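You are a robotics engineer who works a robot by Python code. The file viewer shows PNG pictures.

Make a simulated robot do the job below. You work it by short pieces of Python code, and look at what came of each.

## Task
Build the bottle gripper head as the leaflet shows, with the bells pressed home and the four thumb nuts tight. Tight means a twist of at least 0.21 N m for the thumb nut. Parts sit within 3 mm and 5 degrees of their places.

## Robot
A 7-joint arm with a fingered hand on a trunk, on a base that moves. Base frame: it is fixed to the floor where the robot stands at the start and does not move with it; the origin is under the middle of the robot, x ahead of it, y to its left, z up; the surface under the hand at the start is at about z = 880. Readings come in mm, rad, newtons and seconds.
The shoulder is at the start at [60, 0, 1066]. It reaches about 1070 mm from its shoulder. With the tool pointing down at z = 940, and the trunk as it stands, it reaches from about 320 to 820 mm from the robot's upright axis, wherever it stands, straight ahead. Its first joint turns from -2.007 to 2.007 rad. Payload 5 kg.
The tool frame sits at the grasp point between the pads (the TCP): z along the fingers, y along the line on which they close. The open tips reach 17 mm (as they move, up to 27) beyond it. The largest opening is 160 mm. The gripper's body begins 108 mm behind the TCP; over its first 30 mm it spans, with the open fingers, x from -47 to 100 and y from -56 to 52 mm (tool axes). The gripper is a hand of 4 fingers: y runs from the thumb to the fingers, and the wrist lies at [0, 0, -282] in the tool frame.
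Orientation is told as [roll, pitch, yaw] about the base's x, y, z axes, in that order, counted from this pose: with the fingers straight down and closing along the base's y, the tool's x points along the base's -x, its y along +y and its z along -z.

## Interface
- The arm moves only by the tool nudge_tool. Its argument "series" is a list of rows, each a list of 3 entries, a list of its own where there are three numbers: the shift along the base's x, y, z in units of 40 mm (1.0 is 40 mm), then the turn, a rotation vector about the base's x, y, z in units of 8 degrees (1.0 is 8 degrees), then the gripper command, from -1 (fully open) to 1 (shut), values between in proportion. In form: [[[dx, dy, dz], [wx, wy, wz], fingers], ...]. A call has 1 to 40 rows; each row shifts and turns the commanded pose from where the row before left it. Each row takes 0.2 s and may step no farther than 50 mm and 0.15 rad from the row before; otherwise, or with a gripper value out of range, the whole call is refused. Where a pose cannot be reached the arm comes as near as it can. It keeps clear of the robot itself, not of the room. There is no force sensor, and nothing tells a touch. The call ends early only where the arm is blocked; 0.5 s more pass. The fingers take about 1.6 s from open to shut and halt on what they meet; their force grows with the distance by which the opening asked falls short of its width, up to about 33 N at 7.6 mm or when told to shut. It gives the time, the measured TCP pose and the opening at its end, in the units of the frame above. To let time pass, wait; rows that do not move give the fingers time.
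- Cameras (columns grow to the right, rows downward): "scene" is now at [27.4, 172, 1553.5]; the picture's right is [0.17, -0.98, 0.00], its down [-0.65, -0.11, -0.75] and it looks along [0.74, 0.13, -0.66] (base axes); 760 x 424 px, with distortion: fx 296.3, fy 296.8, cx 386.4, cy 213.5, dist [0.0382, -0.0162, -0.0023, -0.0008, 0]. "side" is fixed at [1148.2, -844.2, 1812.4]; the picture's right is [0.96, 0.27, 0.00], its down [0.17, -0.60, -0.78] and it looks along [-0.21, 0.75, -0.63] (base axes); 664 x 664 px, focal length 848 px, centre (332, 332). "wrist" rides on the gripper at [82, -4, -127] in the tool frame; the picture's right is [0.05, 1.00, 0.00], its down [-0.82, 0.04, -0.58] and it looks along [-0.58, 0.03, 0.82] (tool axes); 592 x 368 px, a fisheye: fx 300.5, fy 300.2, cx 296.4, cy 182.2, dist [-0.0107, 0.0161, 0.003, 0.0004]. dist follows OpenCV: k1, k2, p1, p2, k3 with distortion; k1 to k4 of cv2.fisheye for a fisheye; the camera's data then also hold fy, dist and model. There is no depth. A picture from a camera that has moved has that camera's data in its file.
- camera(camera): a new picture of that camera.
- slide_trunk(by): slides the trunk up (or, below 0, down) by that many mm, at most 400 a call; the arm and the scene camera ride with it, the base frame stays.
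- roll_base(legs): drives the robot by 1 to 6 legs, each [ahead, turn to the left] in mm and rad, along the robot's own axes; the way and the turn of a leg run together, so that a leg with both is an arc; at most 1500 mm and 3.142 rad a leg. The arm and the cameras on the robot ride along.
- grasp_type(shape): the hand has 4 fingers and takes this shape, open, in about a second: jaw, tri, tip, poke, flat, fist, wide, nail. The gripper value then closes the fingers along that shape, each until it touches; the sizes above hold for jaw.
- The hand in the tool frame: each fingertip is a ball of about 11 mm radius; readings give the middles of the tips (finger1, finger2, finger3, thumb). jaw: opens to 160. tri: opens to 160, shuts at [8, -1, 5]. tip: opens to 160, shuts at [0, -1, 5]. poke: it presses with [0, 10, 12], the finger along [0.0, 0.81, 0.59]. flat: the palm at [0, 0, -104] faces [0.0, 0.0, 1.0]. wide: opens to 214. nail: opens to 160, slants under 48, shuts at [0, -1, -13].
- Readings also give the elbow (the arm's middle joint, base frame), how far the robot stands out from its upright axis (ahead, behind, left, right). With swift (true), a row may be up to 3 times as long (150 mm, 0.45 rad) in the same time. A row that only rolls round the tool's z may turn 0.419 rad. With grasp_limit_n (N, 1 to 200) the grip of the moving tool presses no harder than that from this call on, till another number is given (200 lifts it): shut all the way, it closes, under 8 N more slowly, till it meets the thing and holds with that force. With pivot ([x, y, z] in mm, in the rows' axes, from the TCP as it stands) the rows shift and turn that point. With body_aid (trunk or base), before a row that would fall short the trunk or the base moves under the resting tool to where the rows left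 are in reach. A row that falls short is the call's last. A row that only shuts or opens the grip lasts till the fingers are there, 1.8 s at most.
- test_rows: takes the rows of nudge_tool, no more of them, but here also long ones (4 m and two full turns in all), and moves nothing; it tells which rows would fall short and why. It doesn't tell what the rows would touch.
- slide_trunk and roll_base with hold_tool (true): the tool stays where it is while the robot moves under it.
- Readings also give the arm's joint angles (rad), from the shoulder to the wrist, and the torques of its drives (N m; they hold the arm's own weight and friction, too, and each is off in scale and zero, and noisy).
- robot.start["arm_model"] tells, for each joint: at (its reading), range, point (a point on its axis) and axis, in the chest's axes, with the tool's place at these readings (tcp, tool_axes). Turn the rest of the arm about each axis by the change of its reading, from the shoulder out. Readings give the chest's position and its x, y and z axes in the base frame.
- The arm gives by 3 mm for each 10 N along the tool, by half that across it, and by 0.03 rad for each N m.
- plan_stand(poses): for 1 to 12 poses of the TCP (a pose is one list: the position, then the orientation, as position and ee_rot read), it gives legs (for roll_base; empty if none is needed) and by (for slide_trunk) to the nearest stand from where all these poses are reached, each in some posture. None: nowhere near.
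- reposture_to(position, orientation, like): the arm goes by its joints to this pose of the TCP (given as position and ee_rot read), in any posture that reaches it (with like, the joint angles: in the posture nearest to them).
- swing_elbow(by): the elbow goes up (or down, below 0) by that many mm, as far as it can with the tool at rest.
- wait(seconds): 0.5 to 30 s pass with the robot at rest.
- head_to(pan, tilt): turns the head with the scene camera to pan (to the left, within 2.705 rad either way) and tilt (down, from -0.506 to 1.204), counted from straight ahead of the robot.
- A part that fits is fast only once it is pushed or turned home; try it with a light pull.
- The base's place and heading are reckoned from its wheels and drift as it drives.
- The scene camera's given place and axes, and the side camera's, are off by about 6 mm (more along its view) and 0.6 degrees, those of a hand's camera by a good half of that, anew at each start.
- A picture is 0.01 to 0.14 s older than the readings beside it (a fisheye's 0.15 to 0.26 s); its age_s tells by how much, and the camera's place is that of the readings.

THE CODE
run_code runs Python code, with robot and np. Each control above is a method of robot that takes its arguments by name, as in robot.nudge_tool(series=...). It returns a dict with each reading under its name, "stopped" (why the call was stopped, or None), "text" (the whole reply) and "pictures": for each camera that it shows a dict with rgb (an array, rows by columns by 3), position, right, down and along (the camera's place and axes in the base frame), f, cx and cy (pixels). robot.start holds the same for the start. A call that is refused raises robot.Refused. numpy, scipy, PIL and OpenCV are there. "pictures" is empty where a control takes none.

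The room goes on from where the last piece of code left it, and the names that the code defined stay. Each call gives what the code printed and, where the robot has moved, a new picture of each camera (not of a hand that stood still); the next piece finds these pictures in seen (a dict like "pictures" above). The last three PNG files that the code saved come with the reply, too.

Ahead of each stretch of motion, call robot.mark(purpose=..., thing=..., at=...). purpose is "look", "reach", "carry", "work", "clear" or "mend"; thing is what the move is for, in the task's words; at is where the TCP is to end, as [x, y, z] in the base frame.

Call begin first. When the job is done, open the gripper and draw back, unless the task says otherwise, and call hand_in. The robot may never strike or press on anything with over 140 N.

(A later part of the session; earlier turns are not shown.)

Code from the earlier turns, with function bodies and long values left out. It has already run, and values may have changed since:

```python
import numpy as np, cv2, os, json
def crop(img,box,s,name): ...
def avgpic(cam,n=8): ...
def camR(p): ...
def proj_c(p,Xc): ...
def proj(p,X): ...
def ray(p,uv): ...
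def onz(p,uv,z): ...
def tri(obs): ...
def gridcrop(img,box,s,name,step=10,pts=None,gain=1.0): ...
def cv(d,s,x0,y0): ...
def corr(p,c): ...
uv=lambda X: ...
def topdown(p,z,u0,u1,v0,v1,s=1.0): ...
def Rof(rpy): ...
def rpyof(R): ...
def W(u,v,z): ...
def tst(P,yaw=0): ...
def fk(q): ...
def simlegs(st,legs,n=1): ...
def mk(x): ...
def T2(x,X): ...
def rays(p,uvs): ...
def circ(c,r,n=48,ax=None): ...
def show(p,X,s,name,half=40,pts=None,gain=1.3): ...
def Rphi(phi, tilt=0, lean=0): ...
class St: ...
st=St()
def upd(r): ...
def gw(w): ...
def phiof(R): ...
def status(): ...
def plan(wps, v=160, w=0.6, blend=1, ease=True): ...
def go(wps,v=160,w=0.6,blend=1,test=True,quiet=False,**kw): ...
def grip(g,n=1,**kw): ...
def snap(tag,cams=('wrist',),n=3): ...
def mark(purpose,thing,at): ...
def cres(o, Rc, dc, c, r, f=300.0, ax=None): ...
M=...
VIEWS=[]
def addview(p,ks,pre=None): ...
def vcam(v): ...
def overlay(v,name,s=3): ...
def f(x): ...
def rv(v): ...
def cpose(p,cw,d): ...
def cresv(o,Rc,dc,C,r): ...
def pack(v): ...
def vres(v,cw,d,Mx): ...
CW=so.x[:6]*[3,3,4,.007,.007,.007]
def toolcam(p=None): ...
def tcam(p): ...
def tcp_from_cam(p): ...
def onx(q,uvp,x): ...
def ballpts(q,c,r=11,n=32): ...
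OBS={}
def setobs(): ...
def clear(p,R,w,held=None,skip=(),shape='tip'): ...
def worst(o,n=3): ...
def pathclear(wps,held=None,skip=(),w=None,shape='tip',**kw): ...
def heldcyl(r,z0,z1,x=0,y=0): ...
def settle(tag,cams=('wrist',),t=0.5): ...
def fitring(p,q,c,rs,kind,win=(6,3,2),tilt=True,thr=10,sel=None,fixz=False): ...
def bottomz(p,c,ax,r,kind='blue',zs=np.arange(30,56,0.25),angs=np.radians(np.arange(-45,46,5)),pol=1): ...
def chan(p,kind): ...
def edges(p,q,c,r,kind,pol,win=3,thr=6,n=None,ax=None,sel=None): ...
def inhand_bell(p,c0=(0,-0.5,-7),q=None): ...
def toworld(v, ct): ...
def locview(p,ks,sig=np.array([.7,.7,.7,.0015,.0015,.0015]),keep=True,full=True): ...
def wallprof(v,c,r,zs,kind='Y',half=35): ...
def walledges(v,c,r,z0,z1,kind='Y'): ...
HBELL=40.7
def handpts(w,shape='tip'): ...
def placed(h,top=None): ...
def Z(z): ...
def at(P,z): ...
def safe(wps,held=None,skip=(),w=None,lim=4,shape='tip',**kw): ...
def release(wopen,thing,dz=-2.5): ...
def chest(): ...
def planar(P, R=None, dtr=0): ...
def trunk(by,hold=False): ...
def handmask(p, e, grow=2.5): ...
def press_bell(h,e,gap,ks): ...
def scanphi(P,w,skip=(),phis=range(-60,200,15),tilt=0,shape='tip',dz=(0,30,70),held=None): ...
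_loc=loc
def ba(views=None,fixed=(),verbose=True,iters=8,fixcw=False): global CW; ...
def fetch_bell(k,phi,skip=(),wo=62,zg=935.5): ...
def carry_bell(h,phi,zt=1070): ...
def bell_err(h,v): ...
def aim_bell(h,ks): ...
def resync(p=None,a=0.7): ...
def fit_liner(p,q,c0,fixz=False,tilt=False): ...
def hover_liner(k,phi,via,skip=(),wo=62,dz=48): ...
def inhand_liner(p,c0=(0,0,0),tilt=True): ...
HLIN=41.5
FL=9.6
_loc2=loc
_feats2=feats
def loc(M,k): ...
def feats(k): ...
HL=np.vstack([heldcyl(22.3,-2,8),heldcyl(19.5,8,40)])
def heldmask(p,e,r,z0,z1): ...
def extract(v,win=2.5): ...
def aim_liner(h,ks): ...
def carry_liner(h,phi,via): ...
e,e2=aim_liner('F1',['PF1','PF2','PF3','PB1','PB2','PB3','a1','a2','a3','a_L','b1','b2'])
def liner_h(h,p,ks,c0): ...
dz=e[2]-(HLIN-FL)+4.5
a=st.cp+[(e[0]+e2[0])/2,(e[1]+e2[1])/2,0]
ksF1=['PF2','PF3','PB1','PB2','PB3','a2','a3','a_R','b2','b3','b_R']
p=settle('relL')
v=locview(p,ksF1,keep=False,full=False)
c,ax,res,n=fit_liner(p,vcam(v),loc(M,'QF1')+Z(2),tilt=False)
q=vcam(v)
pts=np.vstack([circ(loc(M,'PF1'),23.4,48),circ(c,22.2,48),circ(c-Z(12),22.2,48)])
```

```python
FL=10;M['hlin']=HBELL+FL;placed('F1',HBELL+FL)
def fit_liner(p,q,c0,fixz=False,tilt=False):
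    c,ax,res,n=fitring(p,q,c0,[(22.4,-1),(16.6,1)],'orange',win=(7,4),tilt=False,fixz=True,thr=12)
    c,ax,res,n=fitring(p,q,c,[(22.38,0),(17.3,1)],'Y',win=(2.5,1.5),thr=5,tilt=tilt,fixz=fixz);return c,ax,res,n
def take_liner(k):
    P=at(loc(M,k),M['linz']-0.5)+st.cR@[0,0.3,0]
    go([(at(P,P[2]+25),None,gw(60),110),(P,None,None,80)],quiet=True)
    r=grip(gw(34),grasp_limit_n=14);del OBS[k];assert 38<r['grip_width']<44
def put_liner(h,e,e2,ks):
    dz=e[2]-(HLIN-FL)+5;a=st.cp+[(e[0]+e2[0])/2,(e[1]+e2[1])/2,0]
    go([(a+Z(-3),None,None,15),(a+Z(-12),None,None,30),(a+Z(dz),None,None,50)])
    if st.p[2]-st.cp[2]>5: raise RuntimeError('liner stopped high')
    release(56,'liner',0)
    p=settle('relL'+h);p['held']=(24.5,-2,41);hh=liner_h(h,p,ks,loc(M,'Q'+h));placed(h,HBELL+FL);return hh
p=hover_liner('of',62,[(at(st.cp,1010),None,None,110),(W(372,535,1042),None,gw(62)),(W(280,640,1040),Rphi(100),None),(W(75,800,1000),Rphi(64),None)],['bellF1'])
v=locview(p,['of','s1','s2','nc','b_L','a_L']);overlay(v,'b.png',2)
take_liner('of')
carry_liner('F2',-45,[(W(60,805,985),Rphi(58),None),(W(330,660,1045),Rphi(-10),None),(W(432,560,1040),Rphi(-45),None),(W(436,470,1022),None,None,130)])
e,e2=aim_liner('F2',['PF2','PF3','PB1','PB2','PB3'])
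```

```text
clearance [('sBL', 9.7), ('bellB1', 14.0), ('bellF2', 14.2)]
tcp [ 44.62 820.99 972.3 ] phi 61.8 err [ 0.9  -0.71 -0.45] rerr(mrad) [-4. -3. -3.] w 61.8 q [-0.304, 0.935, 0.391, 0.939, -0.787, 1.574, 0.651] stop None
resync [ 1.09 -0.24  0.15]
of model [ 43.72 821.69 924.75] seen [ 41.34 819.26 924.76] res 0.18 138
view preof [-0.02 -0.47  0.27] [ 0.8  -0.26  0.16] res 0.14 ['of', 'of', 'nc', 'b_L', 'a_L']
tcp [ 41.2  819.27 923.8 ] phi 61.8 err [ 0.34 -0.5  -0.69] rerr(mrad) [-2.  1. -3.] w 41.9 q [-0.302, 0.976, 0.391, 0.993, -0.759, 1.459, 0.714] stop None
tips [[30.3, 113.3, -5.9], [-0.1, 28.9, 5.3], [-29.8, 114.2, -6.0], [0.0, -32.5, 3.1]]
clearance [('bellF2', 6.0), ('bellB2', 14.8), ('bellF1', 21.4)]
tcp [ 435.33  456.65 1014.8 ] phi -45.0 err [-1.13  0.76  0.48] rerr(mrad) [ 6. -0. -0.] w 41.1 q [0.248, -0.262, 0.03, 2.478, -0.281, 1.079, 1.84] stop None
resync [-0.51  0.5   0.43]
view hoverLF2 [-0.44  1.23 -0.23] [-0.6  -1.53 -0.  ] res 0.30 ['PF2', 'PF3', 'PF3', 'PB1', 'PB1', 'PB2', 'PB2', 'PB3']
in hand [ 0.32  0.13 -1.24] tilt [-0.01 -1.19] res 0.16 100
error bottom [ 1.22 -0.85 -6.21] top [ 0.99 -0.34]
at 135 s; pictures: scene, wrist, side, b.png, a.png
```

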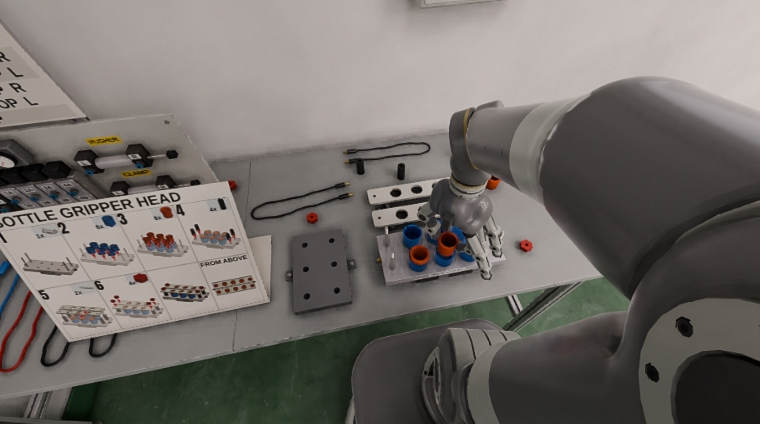

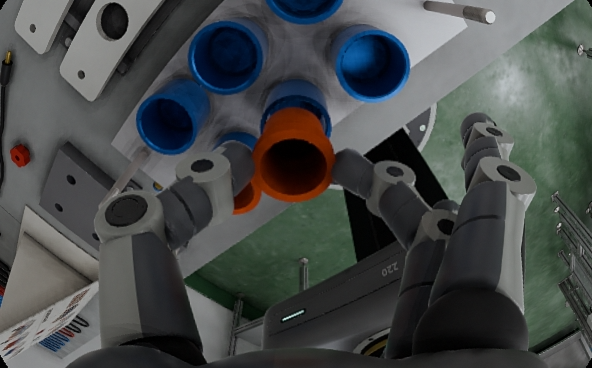

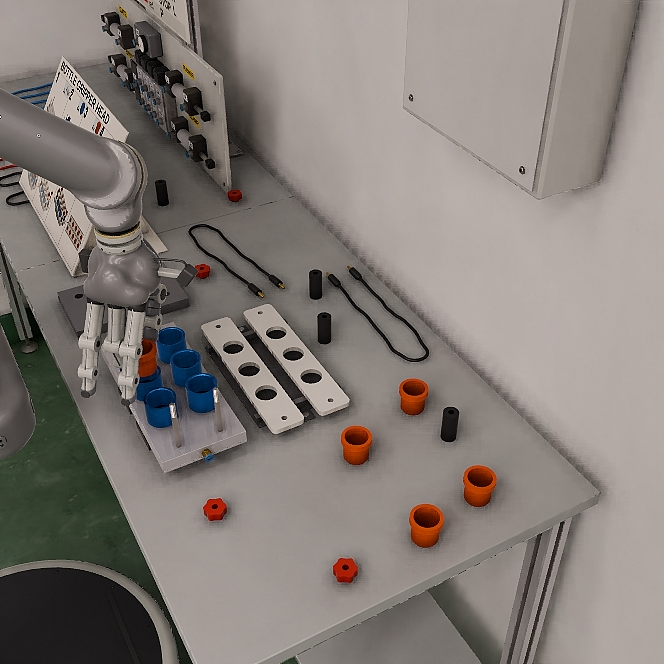

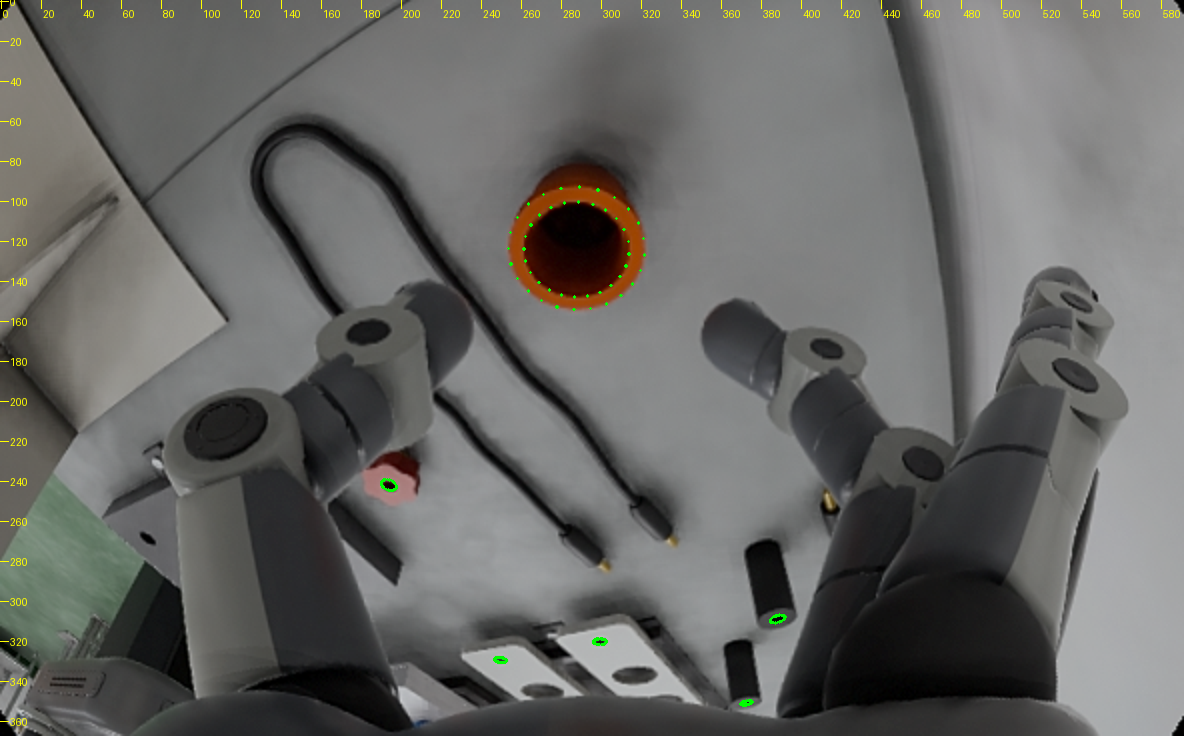

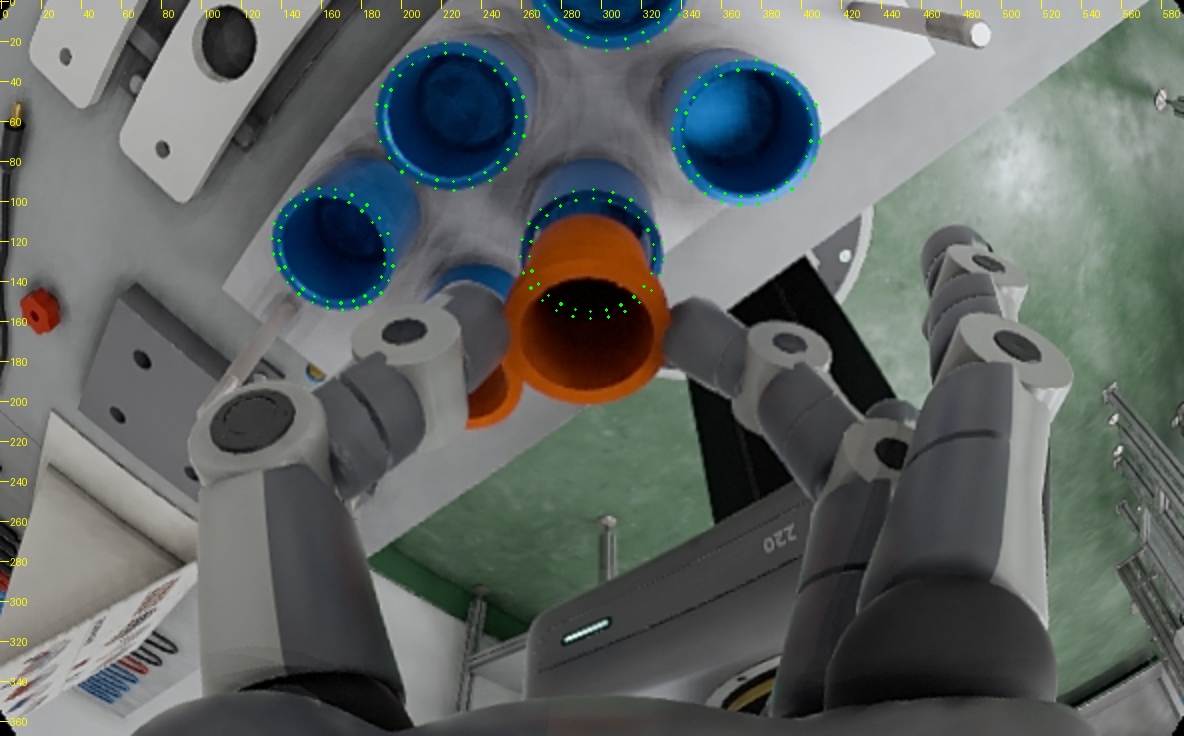

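```python
hh=put_liner('F2',e,e2,['PF3','PB1','PB2','PB3','a_L','a1','b_L']);assert hh<12.5
p=hover_liner('oa',42,[(at(st.cp,1012),None,None,110),(W(445,535,1042),None,gw(62)),(W(560,610,1045),Rphi(10),None),(W(655,680,1005),Rphi(40),None)],['bellF2'])
v=locview(p,['oa','oc','od','nb','na','a_R','b_R']);overlay(v,'b.png',2)
take_liner('oa')
carry_liner('F3',45,[(W(660,682,990),None,None),(W(590,620,1062),Rphi(45),None),(W(505,530,1055),Rphi(45),None),(W(500,466,1030),None,None,130)])
e,e2=aim_liner('F3',['PF3','PB1','PB2','PB3','a2','a3','a_R','b_R','b3'])
```

```text
tcp [436.57 455.2  983.2 ] phi -45.0 err [-0.64 -0.44  1.29] rerr(mrad) [ 4. -1. -0.] w 41.1 q [0.253, -0.199, 0.031, 2.524, -0.244, 0.951, 1.874] stop None
open 56.3
view relLF2 [-1.41  0.59 -0.1 ] [ 0.2  -0.78  0.93] res 0.28 ['PF3', 'PF3', 'PB1', 'PB1', 'PB2', 'PB2', 'PB3', 'PB3', 'a_L', 'a1', 'b_L']
liner top over bell rim 10.9 offset [-0.33  0.17] tilt [-0.49 -0.42] res 0.14 131
clearance [('bellF1', 11.8), ('bellF3', 14.1), ('bellB2', 15.3)]
tcp [669.94 688.41 973.4 ] phi 41.7 err [0.89 0.75 0.34] rerr(mrad) [-2. -1. -5.] w 61.8 q [0.545, 0.529, 0.024, 1.602, -0.342, 1.189, -0.002] stop None
resync [0.69 0.33 0.42]
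oa model [669.06 687.66 925.06] seen [668.96 687.55 925.06] res 0.18 141
view preoa [ 0.36 -0.08  0.2 ] [0.02 0.6  0.22] res 0.18 ['oa', 'oa', 'a_R', 'b_R']
tcp [668.22 686.6  925.9 ] phi 41.7 err [-1.39 -1.44  1.45] rerr(mrad) [-1. -1. -5.] w 40.8 q [0.541, 0.585, 0.023, 1.648, -0.304, 1.065, 0.044] stop None
tips [[30.2, 113.2, -5.7], [-0.7, 29.7, 5.7], [-30.2, 110.7, -3.7], [-0.1, -33.0, 4.0]]
clearance [('bellF3', 6.2), ('sBR', 14.5), ('bellF2', 21.6)]
tcp [ 499.4   454.65 1013.7 ] phi 45.1 err [-1.39 -0.98 -0.81] rerr(mrad) [0. 0. 1.] w 40.4 q [0.454, -0.202, 0.023, 2.429, -0.279, 1.07, 0.056] stop None
resync [-0.55 -0.47 -1.04]
view hoverLF3 [-1.4  -0.27 -1.07] [ 1.11  0.22 -0.96] res 0.31 ['PF3', 'PB2', 'PB2', 'PB3', 'PB3', 'a_R']
in hand [-0.3   0.16 -1.43] tilt [0.8  0.04] res 0.15 133
error bottom [ 1.64  0.18 -4.81] top [1.35 0.61]
at 149 s; pictures: scene, wrist, side, b.png, a.png
```

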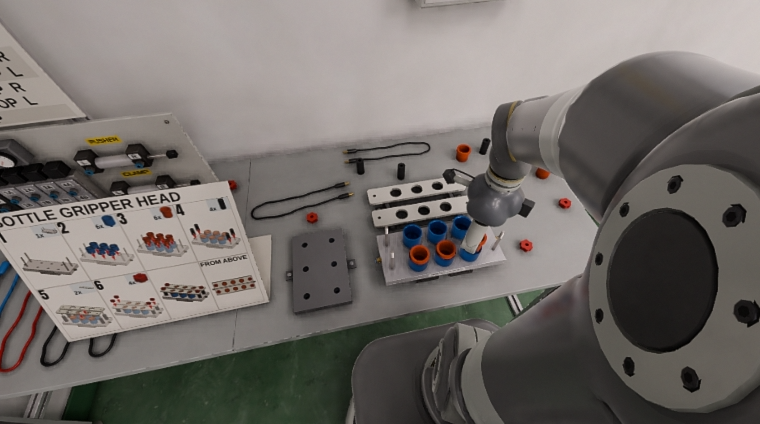

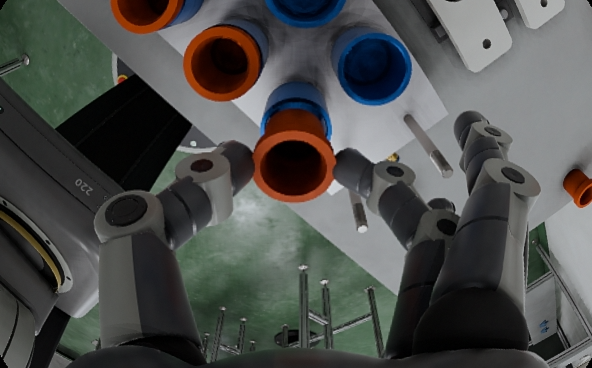

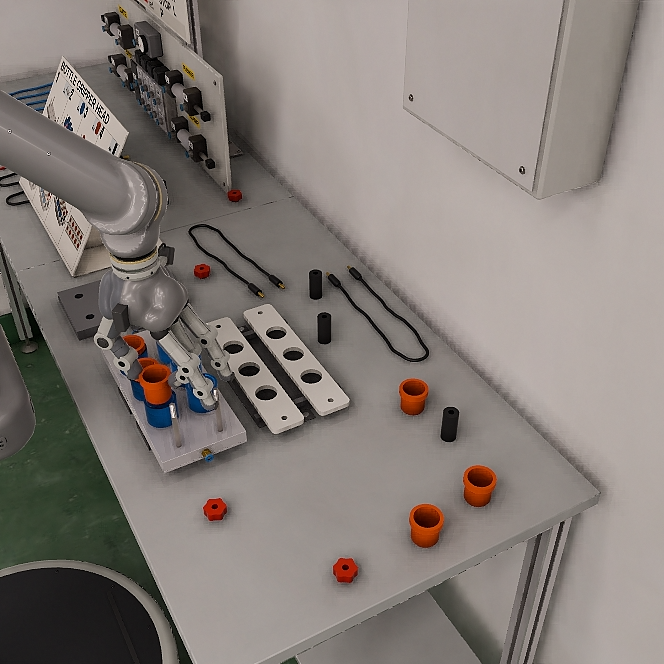

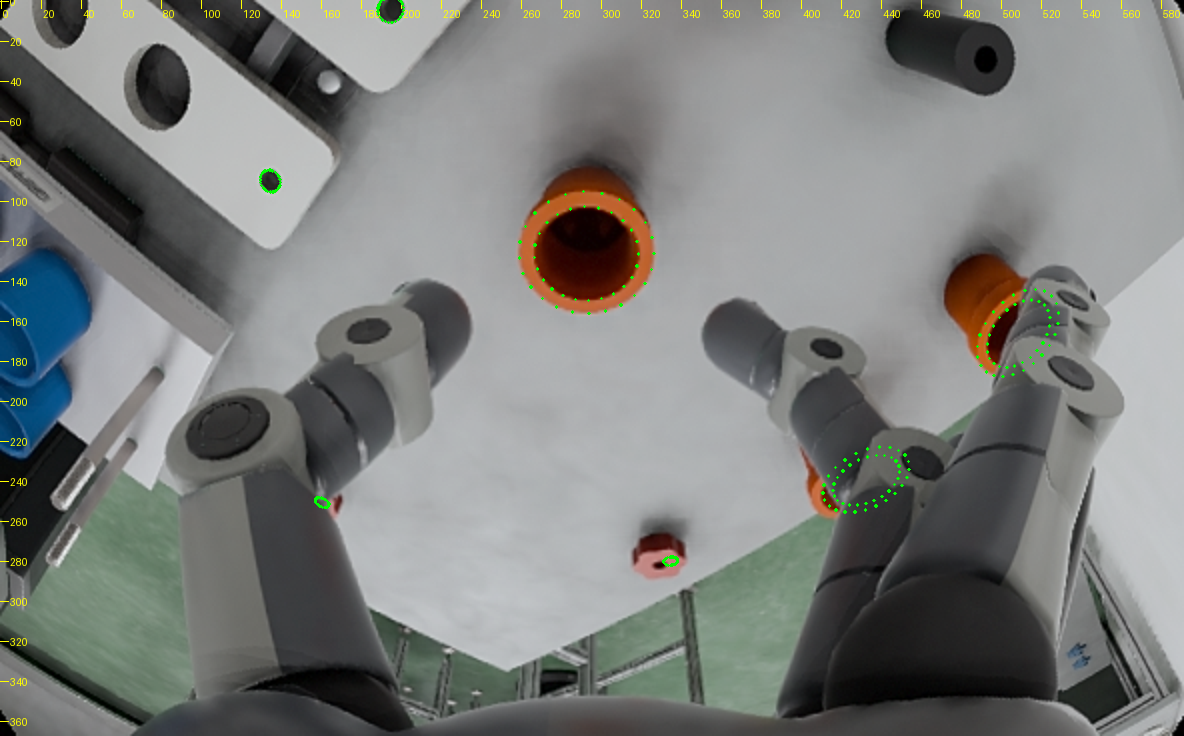

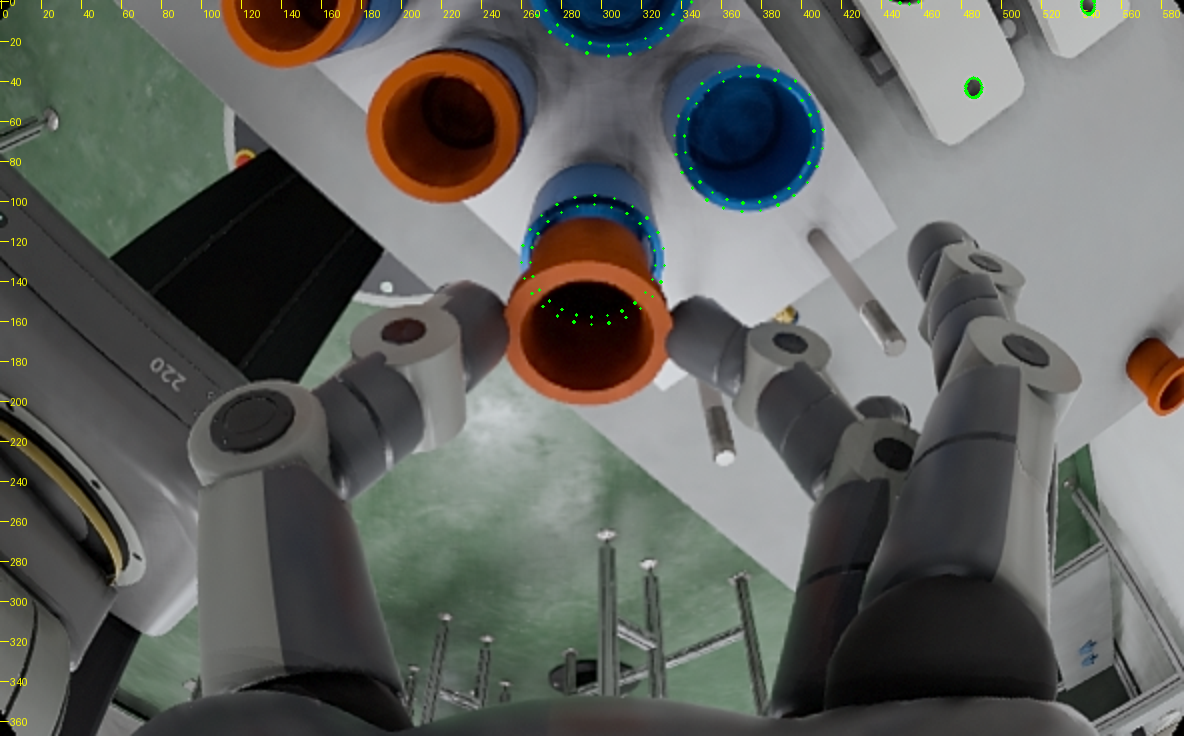

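```python
qv=vcam(VIEWS[-2]);old={k:np.array([M[k+'u'],M[k+'v']]) for k in ['nb','s3','oc','na','s4','nd']}
M['nbu'],M['nbv']=uv(onz(qv,(658/2-.5,565/2-.5),M['nutz']))[:2];M['s3u'],M['s3v']=uv(onz(qv,(986/2-.5,59/2-.5),M['spz']))[:2]
M['ocu']-=2;M['ocv']-=7;M['nau']-=1.5;M['nav']-=6
print({k:np.array([M[k+'u'],M[k+'v']])-old[k] for k in old},M['nutz'],M['spz'])
for k in ['nb','na']: OBS[k]=(M[k+'u'],M[k+'v'],17,880,898)
OBS['s3']=(M['s3u'],M['s3v'],10.5,880,933);OBS['oc']=(M['ocu'],M['ocv'],22.5,880,925)
hh=put_liner('F3',e,e2,['PB1','PB2','PB3','a3','a_R','b_R']);assert hh<12.5
R=Rphi(72);P=at(loc(M,'ob'),M['linz']+38);mark('reach','liner',P-Z(38))
wps=[(at(st.cp,1015),None,None,110),(W(505,500,1042),None,gw(62)),(W(560,640,1035),Rphi(62),None),(W(605,760,975),R,None),(P,R,None,120)]
safe(wps,skip=['ob','bellF3']);go(wps,v=220)
def see_liner(k):
    p=settle('pre'+k);resync(p);c,ax,res,n=fit_liner(p,corr(p,CW),loc(M,k),fixz=True);print(k,'model',uv(loc(M,k)),'seen',uv(c),'res %.2f'%res,n)
    M[k+'u'],M[k+'v']=uv(c)[:2];return p
p=see_liner('ob');v=locview(p,['ob','oc','od','nb','s3','b_R']);overlay(v,'b.png',2)
take_liner('ob')
carry_liner('B1',45,[(W(612,790,965),None,None),(W(520,690,1020),Rphi(55),None),(W(385,545,1032),Rphi(45),None),(W(373,523,1025),None,None,130)])
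e,e2=aim_liner('B1',['PB1','PB2','PB3','a1','a2','a3','a_L','b1','b2','b3'])
```

```text
{'nb': array([-2.55, -7.41]), 's3': array([-0.96, -4.45]), 'oc': array([-2., -7.]), 'na': array([-1.5, -6. ]), 's4': array([0., 0.]), 'nd': array([0., 0.])} 900.3342671791197 933.6259406109139
tcp [500.16 455.16 982.3 ] phi 45.1 err [-1.74 -0.53 -0.18] rerr(mrad) [-2. -1.  1.] w 40.4 q [0.454, -0.143, 0.019, 2.468, -0.248, 0.955, 0.089] stop None
open 55.0
view relLF3 [-1.39 -0.56  0.06] [ 0.49 -0.98 -0.37] res 0.28 ['PB2', 'PB2', 'PB3', 'PB3', 'a_R', 'b_R']
liner top over bell rim 10.9 offset [-0.48 -1.03] tilt [-0.1  -0.07] res 0.17 142
clearance [('bellF2', 12.5), ('sBR', 12.8), ('bellB3', 15.7)]
tcp [622.04 815.99 965.1 ] phi 71.8 err [-1.31 -2.04  2.18] rerr(mrad) [-5.  1. -4.] w 60.9 q [0.422, 0.787, 0.091, 1.183, -0.466, 1.395, -0.414] stop None
resync [-1.59 -2.16  2.27]
ob model [623.35 818.03 924.92] seen [622.21 817.47 924.93] res 0.17 140
view preob [0.49 0.44 0.68] [-0.07  0.57 -0.45] res 0.15 ['ob', 'ob', 'oc', 'oc', 'od', 'od', 's3', 'b_R']
tcp [623.85 819.79 923.3 ] phi 71.8 err [ 0.77  1.66 -1.23] rerr(mrad) [-0.  3. -4.] w 40.6 q [0.424, 0.836, 0.093, 1.204, -0.44, 1.306, -0.379] stop None
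tips [[29.5, 105.9, -0.3], [-0.1, 27.4, 5.8], [-30.0, 110.2, -3.9], [0.3, -32.6, 4.4]]
clearance [('bellB1', 6.2), ('bellF1', 21.5), ('bellB2', 23.1)]
tcp [ 374.17  520.35 1015.4 ] phi 45.2 err [1.06 0.33 0.87] rerr(mrad) [-2.  1.  3.] w 40.2 q [0.15, -0.103, 0.15, 2.327, -0.271, 1.075, 0.478] stop None
resync [1.95 0.34 1.44]
view hoverLB1 [-0.79 -1.54 -0.27] [ 1.51 -0.24  0.01] res 0.11 ['PB2', 'PB2', 'PB3', 'PB3', 'a1', 'a2', 'b2', 'b3']
in hand [ 0.97 -0.87 -2.22] tilt [-0.52 -0.55] res 0.14 132
error bottom [ 0.62 -0.39 -7.45] top [ 0.61 -0.72]
at 162 s; pictures: scene, wrist, side, b.png, a.png
```

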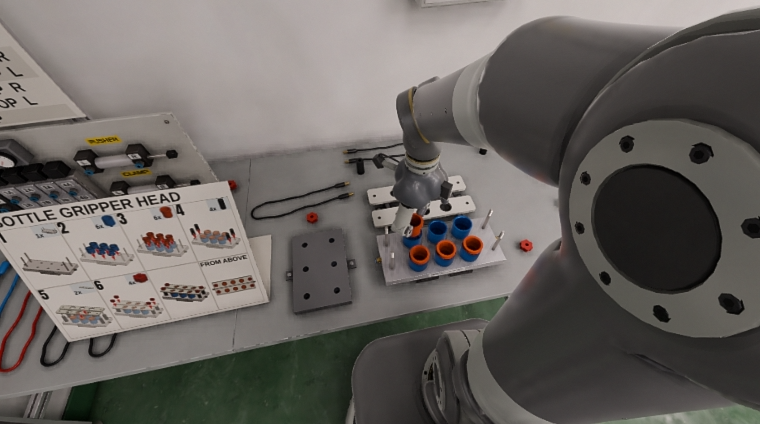

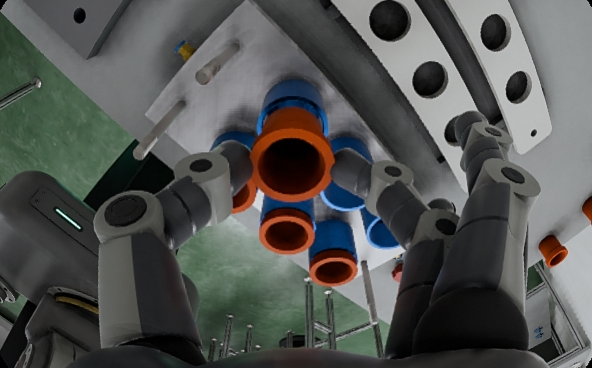

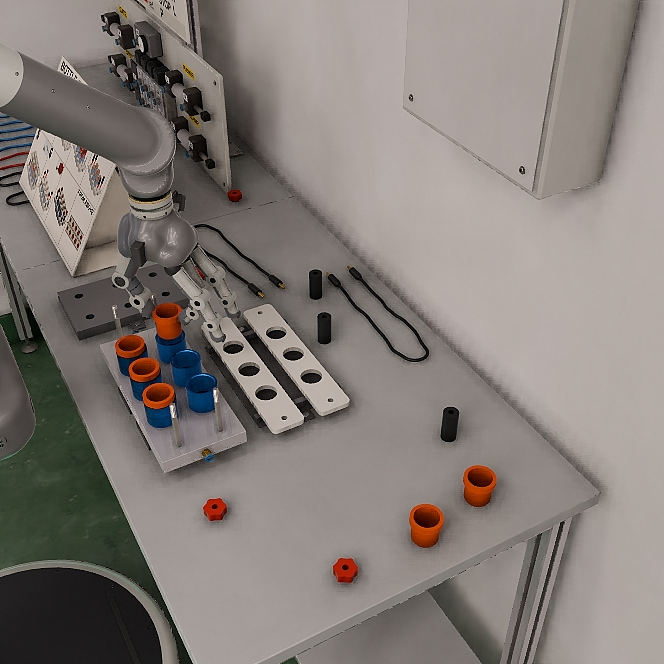

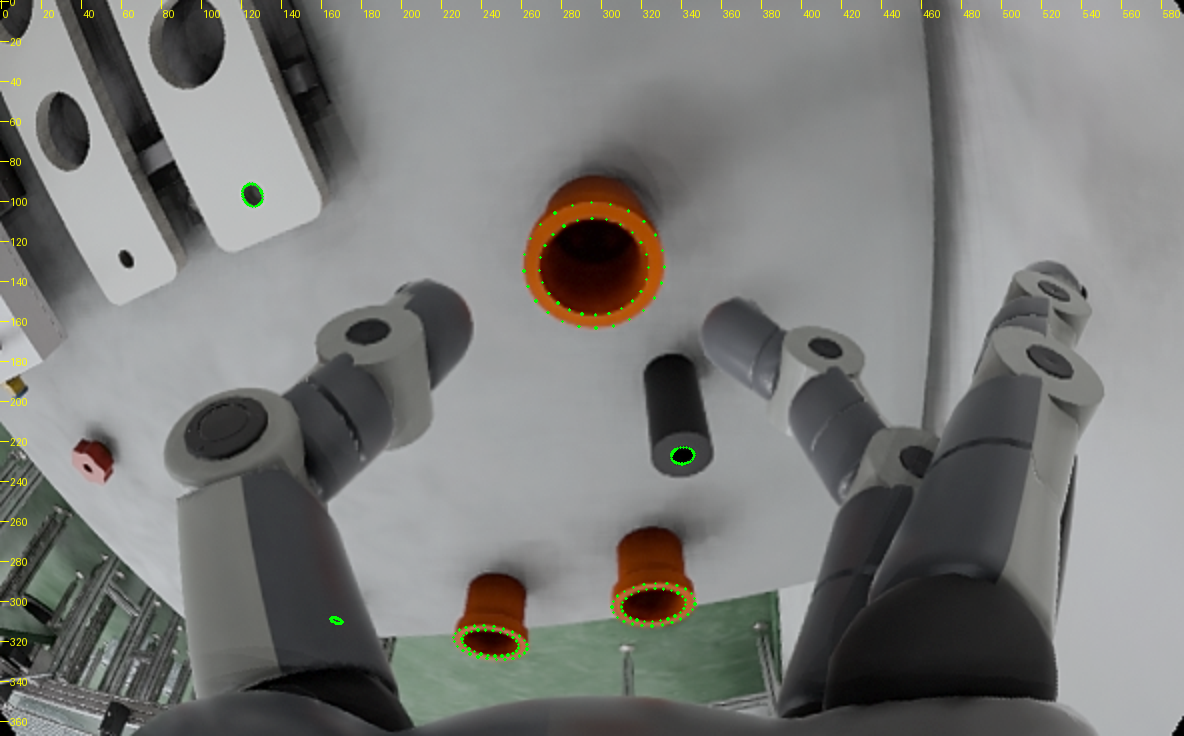

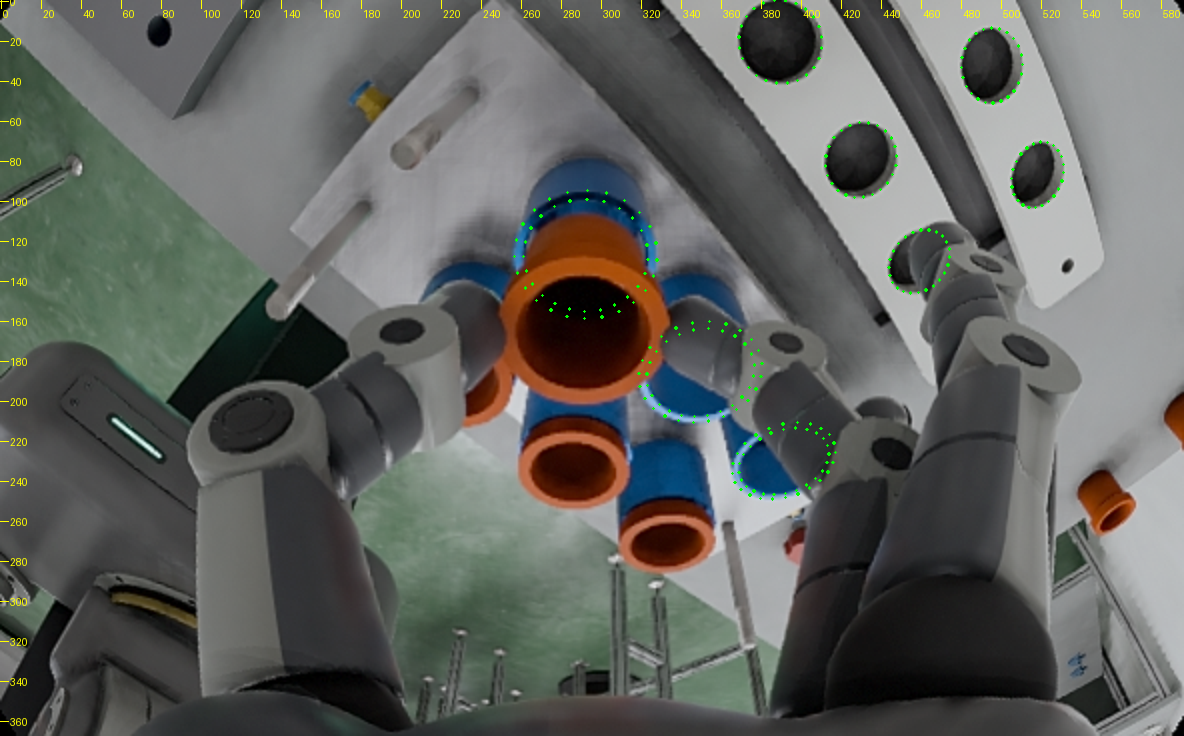

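```python
hh=put_liner('B1',e,e2,['PB2','PB3','a1','a2','a3','b2','b3','b_R']);assert hh<12.5
R=Rphi(42);P=at(loc(M,'od'),M['linz']+38);mark('reach','liner',P-Z(38))
wps=[(at(st.cp,1005),None,None,110),(W(400,560,1035),None,gw(62)),(W(640,690,1020),R,None),(W(795,780,978),R,None),(P,R,None,90)]
safe(wps,skip=['od','bellB1']);go(wps,v=220)
p=see_liner('od');v=locview(p,['oc','od','nb','s3']);overlay(v,'b.png',2)
take_liner('od')
carry_liner('B2',45,[(W(805,785,975),None,None),(W(640,690,1030),Rphi(45),None),(W(450,545,1034),Rphi(45),None),(W(437,523,1025),None,None,130)])
e,e2=aim_liner('B2',['PB2','PB3','a1','a2','a3','a_R','b_R','b2','b3'])
```

```text
tcp [374.37 520.99 980.3 ] phi 45.2 err [-0.72  1.29 -1.28] rerr(mrad) [-5.  1.  3.] w 40.2 q [0.148, -0.038, 0.152, 2.37, -0.243, 0.949, 0.524] stop None
open 56.5
view relLB1 [-0.02  0.43 -0.32] [0.89 0.25 0.22] res 0.12 ['PB2', 'PB2', 'PB3', 'PB3', 'a1', 'a2', 'a3', 'b2', 'b3', 'b_R']
liner top over bell rim 10.8 offset [-0.12  0.31] tilt [ 0.19 -1.14] res 0.15 140
clearance [('bellF1', 9.6), ('bellB2', 13.1), ('sFL', 19.4)]
tcp [817.79 797.13 960.8 ] phi 41.9 err [-2.23  0.35 -2.29] rerr(mrad) [ 1.  3. -2.] w 62.2 q [0.606, 1.089, -0.065, 0.627, -0.463, 1.716, -0.332] stop None
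resync [-1.46  0.16 -1.65]
od model [820.02 796.78 925.09] seen [819.55 795.91 925.1 ] res 0.17 140
view preod [ 0.49 -0.2  -0.33] [-0.    0.    0.45] res 0.16 ['oc', 'oc', 'od', 'od']
tcp [820.37 798.4  924.3 ] phi 41.9 err [ 0.44  1.7  -0.34] rerr(mrad) [ 1.  3. -2.] w 41.3 q [0.609, 1.108, -0.054, 0.684, -0.428, 1.611, -0.288] stop None
tips [[30.9, 113.1, -5.1], [0.3, 29.1, 5.6], [-29.8, 111.1, -4.1], [0.1, -32.4, 3.8]]
clearance [('bellB2', 6.3), ('bellF2', 21.5), ('bellB1', 21.6)]
tcp [ 437.19  520.58 1014.6 ] phi 44.9 err [ 0.07  0.86 -0.02] rerr(mrad) [ 0.  0. -1.] w 40.5 q [0.284, -0.084, 0.105, 2.314, -0.276, 1.066, 0.309] stop None
resync [-0.02  1.39  0.14]
view hoverLB2 [-0.51 -0.61  0.1 ] [ 1.02 -0.79  0.97] res 0.11 ['PB3', 'a2', 'a3', 'b_R', 'b3']
in hand [ 0.57  0.07 -1.72] tilt [-0.66  0.04] res 0.13 134
error bottom [ 1.13 -2.16 -5.45] top [ 1.42 -2.39]
at 176 s; pictures: scene, wrist, side, b.png, a.png
```

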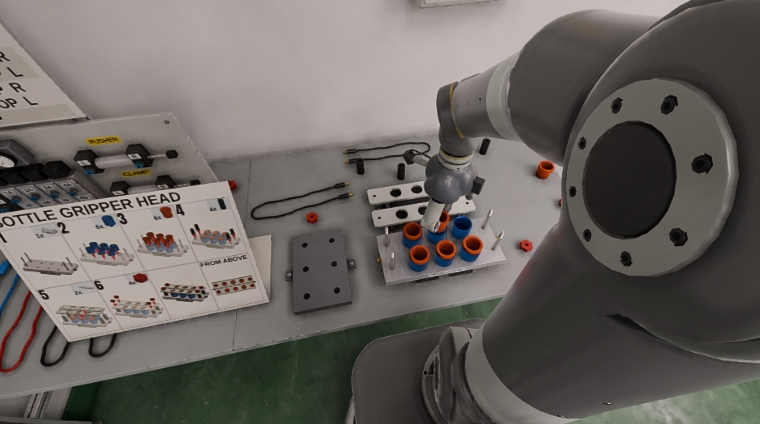

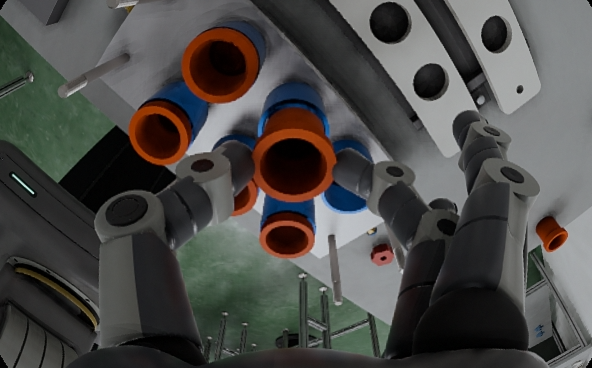

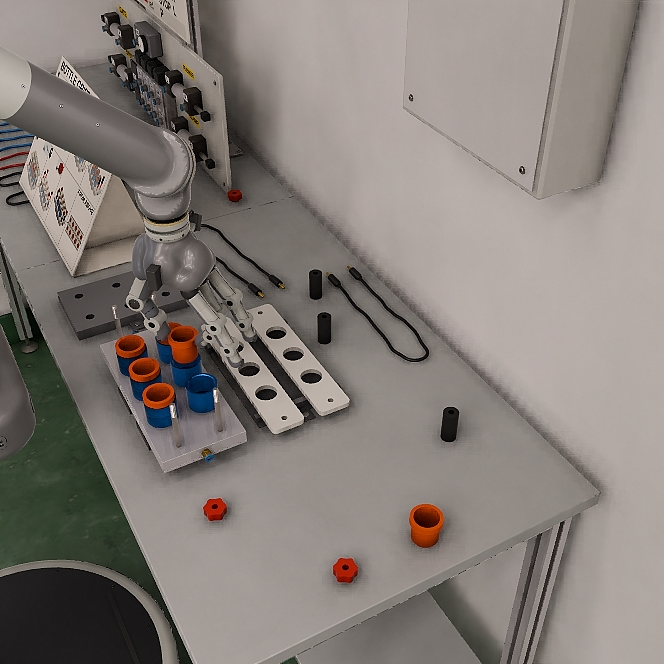

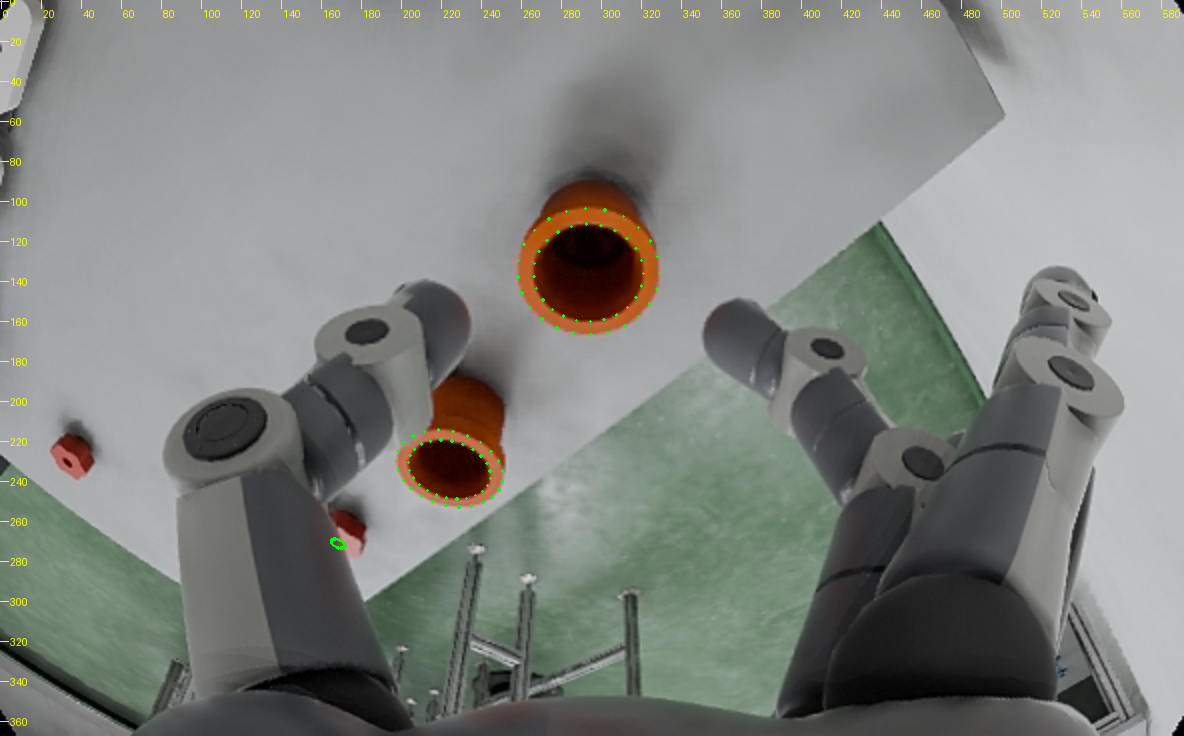

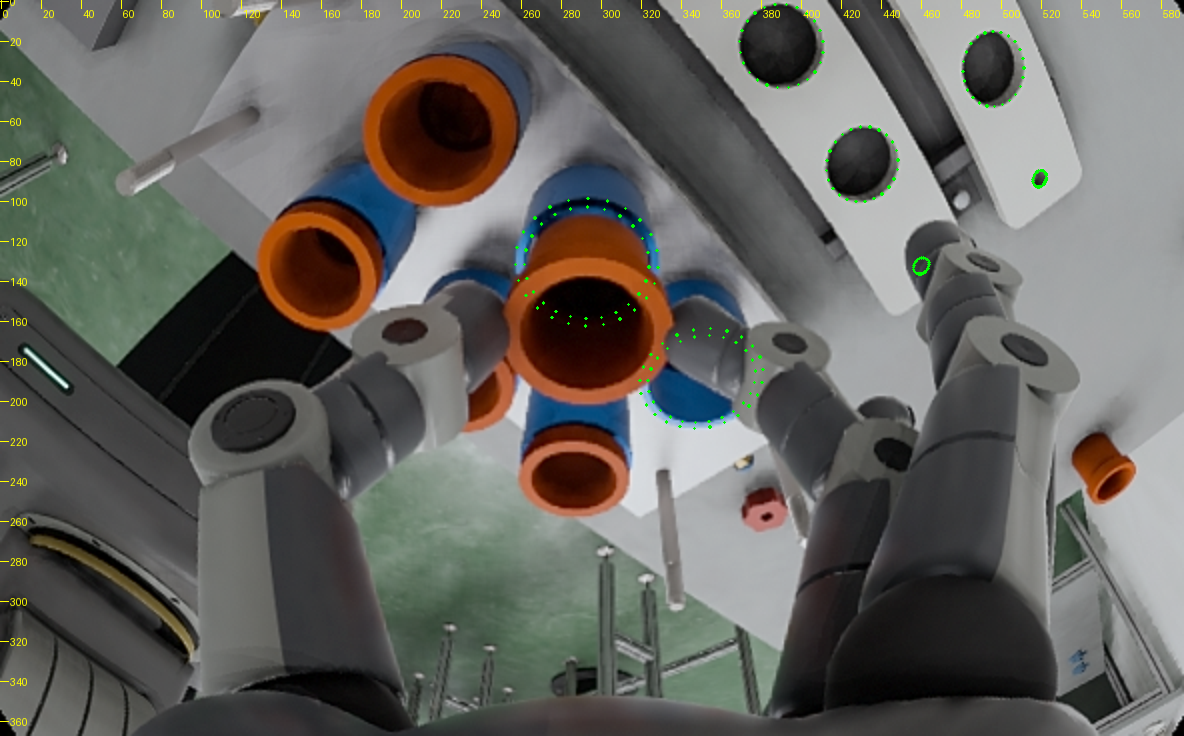

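```python
hh=put_liner('B2',e,e2,['PB3','a2','a3','b2','b3','b_R','a_R']);assert hh<12.5
def see_liner(k):
    p=settle('pre'+k);resync(p,.35);c,ax,res,n=fit_liner(p,corr(p,CW),loc(M,k),fixz=True);print(k,'model',uv(loc(M,k)),'seen',uv(c),'res %.2f'%res,n)
    M[k+'u'],M[k+'v']=uv(c)[:2];return p
R=Rphi(40);P=at(loc(M,'oc'),M['linz']+38);mark('reach','liner',P-Z(38))
wps=[(at(st.cp,1005),None,None,110),(W(462,552,1038),None,gw(62)),(W(660,635,1028),R,None),(W(818,686,980),R,None),(P,R,None,90)]
safe(wps,skip=['oc','bellB2']);go(wps,v=220)
p=see_liner('oc');v=locview(p,['oc','nb','na']);overlay(v,'b.png',2)
take_liner('oc')
carry_liner('B3',45,[(W(830,690,975),None,None),(W(680,640,1045),Rphi(45),None),(W(515,548,1052),Rphi(45),None),(W(501,522,1035),None,None,130)])
e,e2=aim_liner('B3',['PB3','a2','a3','a_R','b_R','b3','QB2','QF2','QF1','QB1'])
```

```text
tcp [437.45 518.96 981.7 ] phi 44.9 err [-0.93  0.54 -1.06] rerr(mrad) [-3.  3. -2.] w 40.5 q [0.284, -0.033, 0.101, 2.36, -0.248, 0.953, 0.344] stop None
open 55.6
view relLB2 [ 0.65  1.26 -0.6 ] [-0.09  1.03  0.83] res 0.12 ['PB3', 'PB3', 'a2', 'a3', 'b3', 'b_R', 'a_R']
liner top over bell rim 11.2 offset [-0.42 -0.13] tilt [ 0.21 -0.56] res 0.20 143
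clearance [('bellF2', 9.6), ('bellB1', 13.4), ('bellB3', 13.6)]
tcp [841.34 693.43 962.6 ] phi 39.7 err [ 0.49  0.01 -0.58] rerr(mrad) [-0.  5. -6.] w 61.5 q [0.693, 0.82, -0.087, 1.126, -0.333, 1.421, -0.312] stop None
resync [ 0.49  0.02 -0.24]
oc model [840.85 693.43 925.18] seen [841.03 693.77 925.18] res 0.17 140
view preoc [-0.23  0.02  0.22] [-0.03 -0.19 -0.04] res 0.16 ['oc', 'oc', 'na']
tcp [841.99 692.96 924.8 ] phi 39.7 err [ 0.87 -0.76  0.1 ] rerr(mrad) [ 1.  3. -6.] w 39.7 q [0.695, 0.857, -0.084, 1.162, -0.3, 1.328, -0.279] stop None
tips [[30.1, 112.3, -6.4], [0.5, 29.8, 6.3], [-29.3, 113.1, -5.9], [-0.1, -32.2, 3.9]]
clearance [('bellB3', 6.4), ('bellF3', 21.6), ('bellB2', 21.7)]
tcp [ 501.64  520.14 1014.3 ] phi 44.8 err [ 0.49  0.64 -0.39] rerr(mrad) [-3. -1. -4.] w 40.1 q [0.36, -0.044, 0.002, 2.271, -0.29, 1.072, 0.141] stop None
resync [0.61 0.59 0.76]
view hoverLB3 [ 0.03 -0.76  0.18] [-0.2  -2.14 -0.7 ] res 0.33 ['PB3', 'a3', 'a_R', 'b_R', 'QB2', 'QB2', 'QF2', 'QF2', 'QF1', 'QF1', 'QB1', 'QB1']
in hand [ 0.9   0.23 -1.38] tilt [-0.16 -0.11] res 0.17 129
error bottom [ 0.26 -1.4  -6.27] top [ 0.29 -1.47]
at 190 s; pictures: scene, wrist, side, b.png, a.png
```

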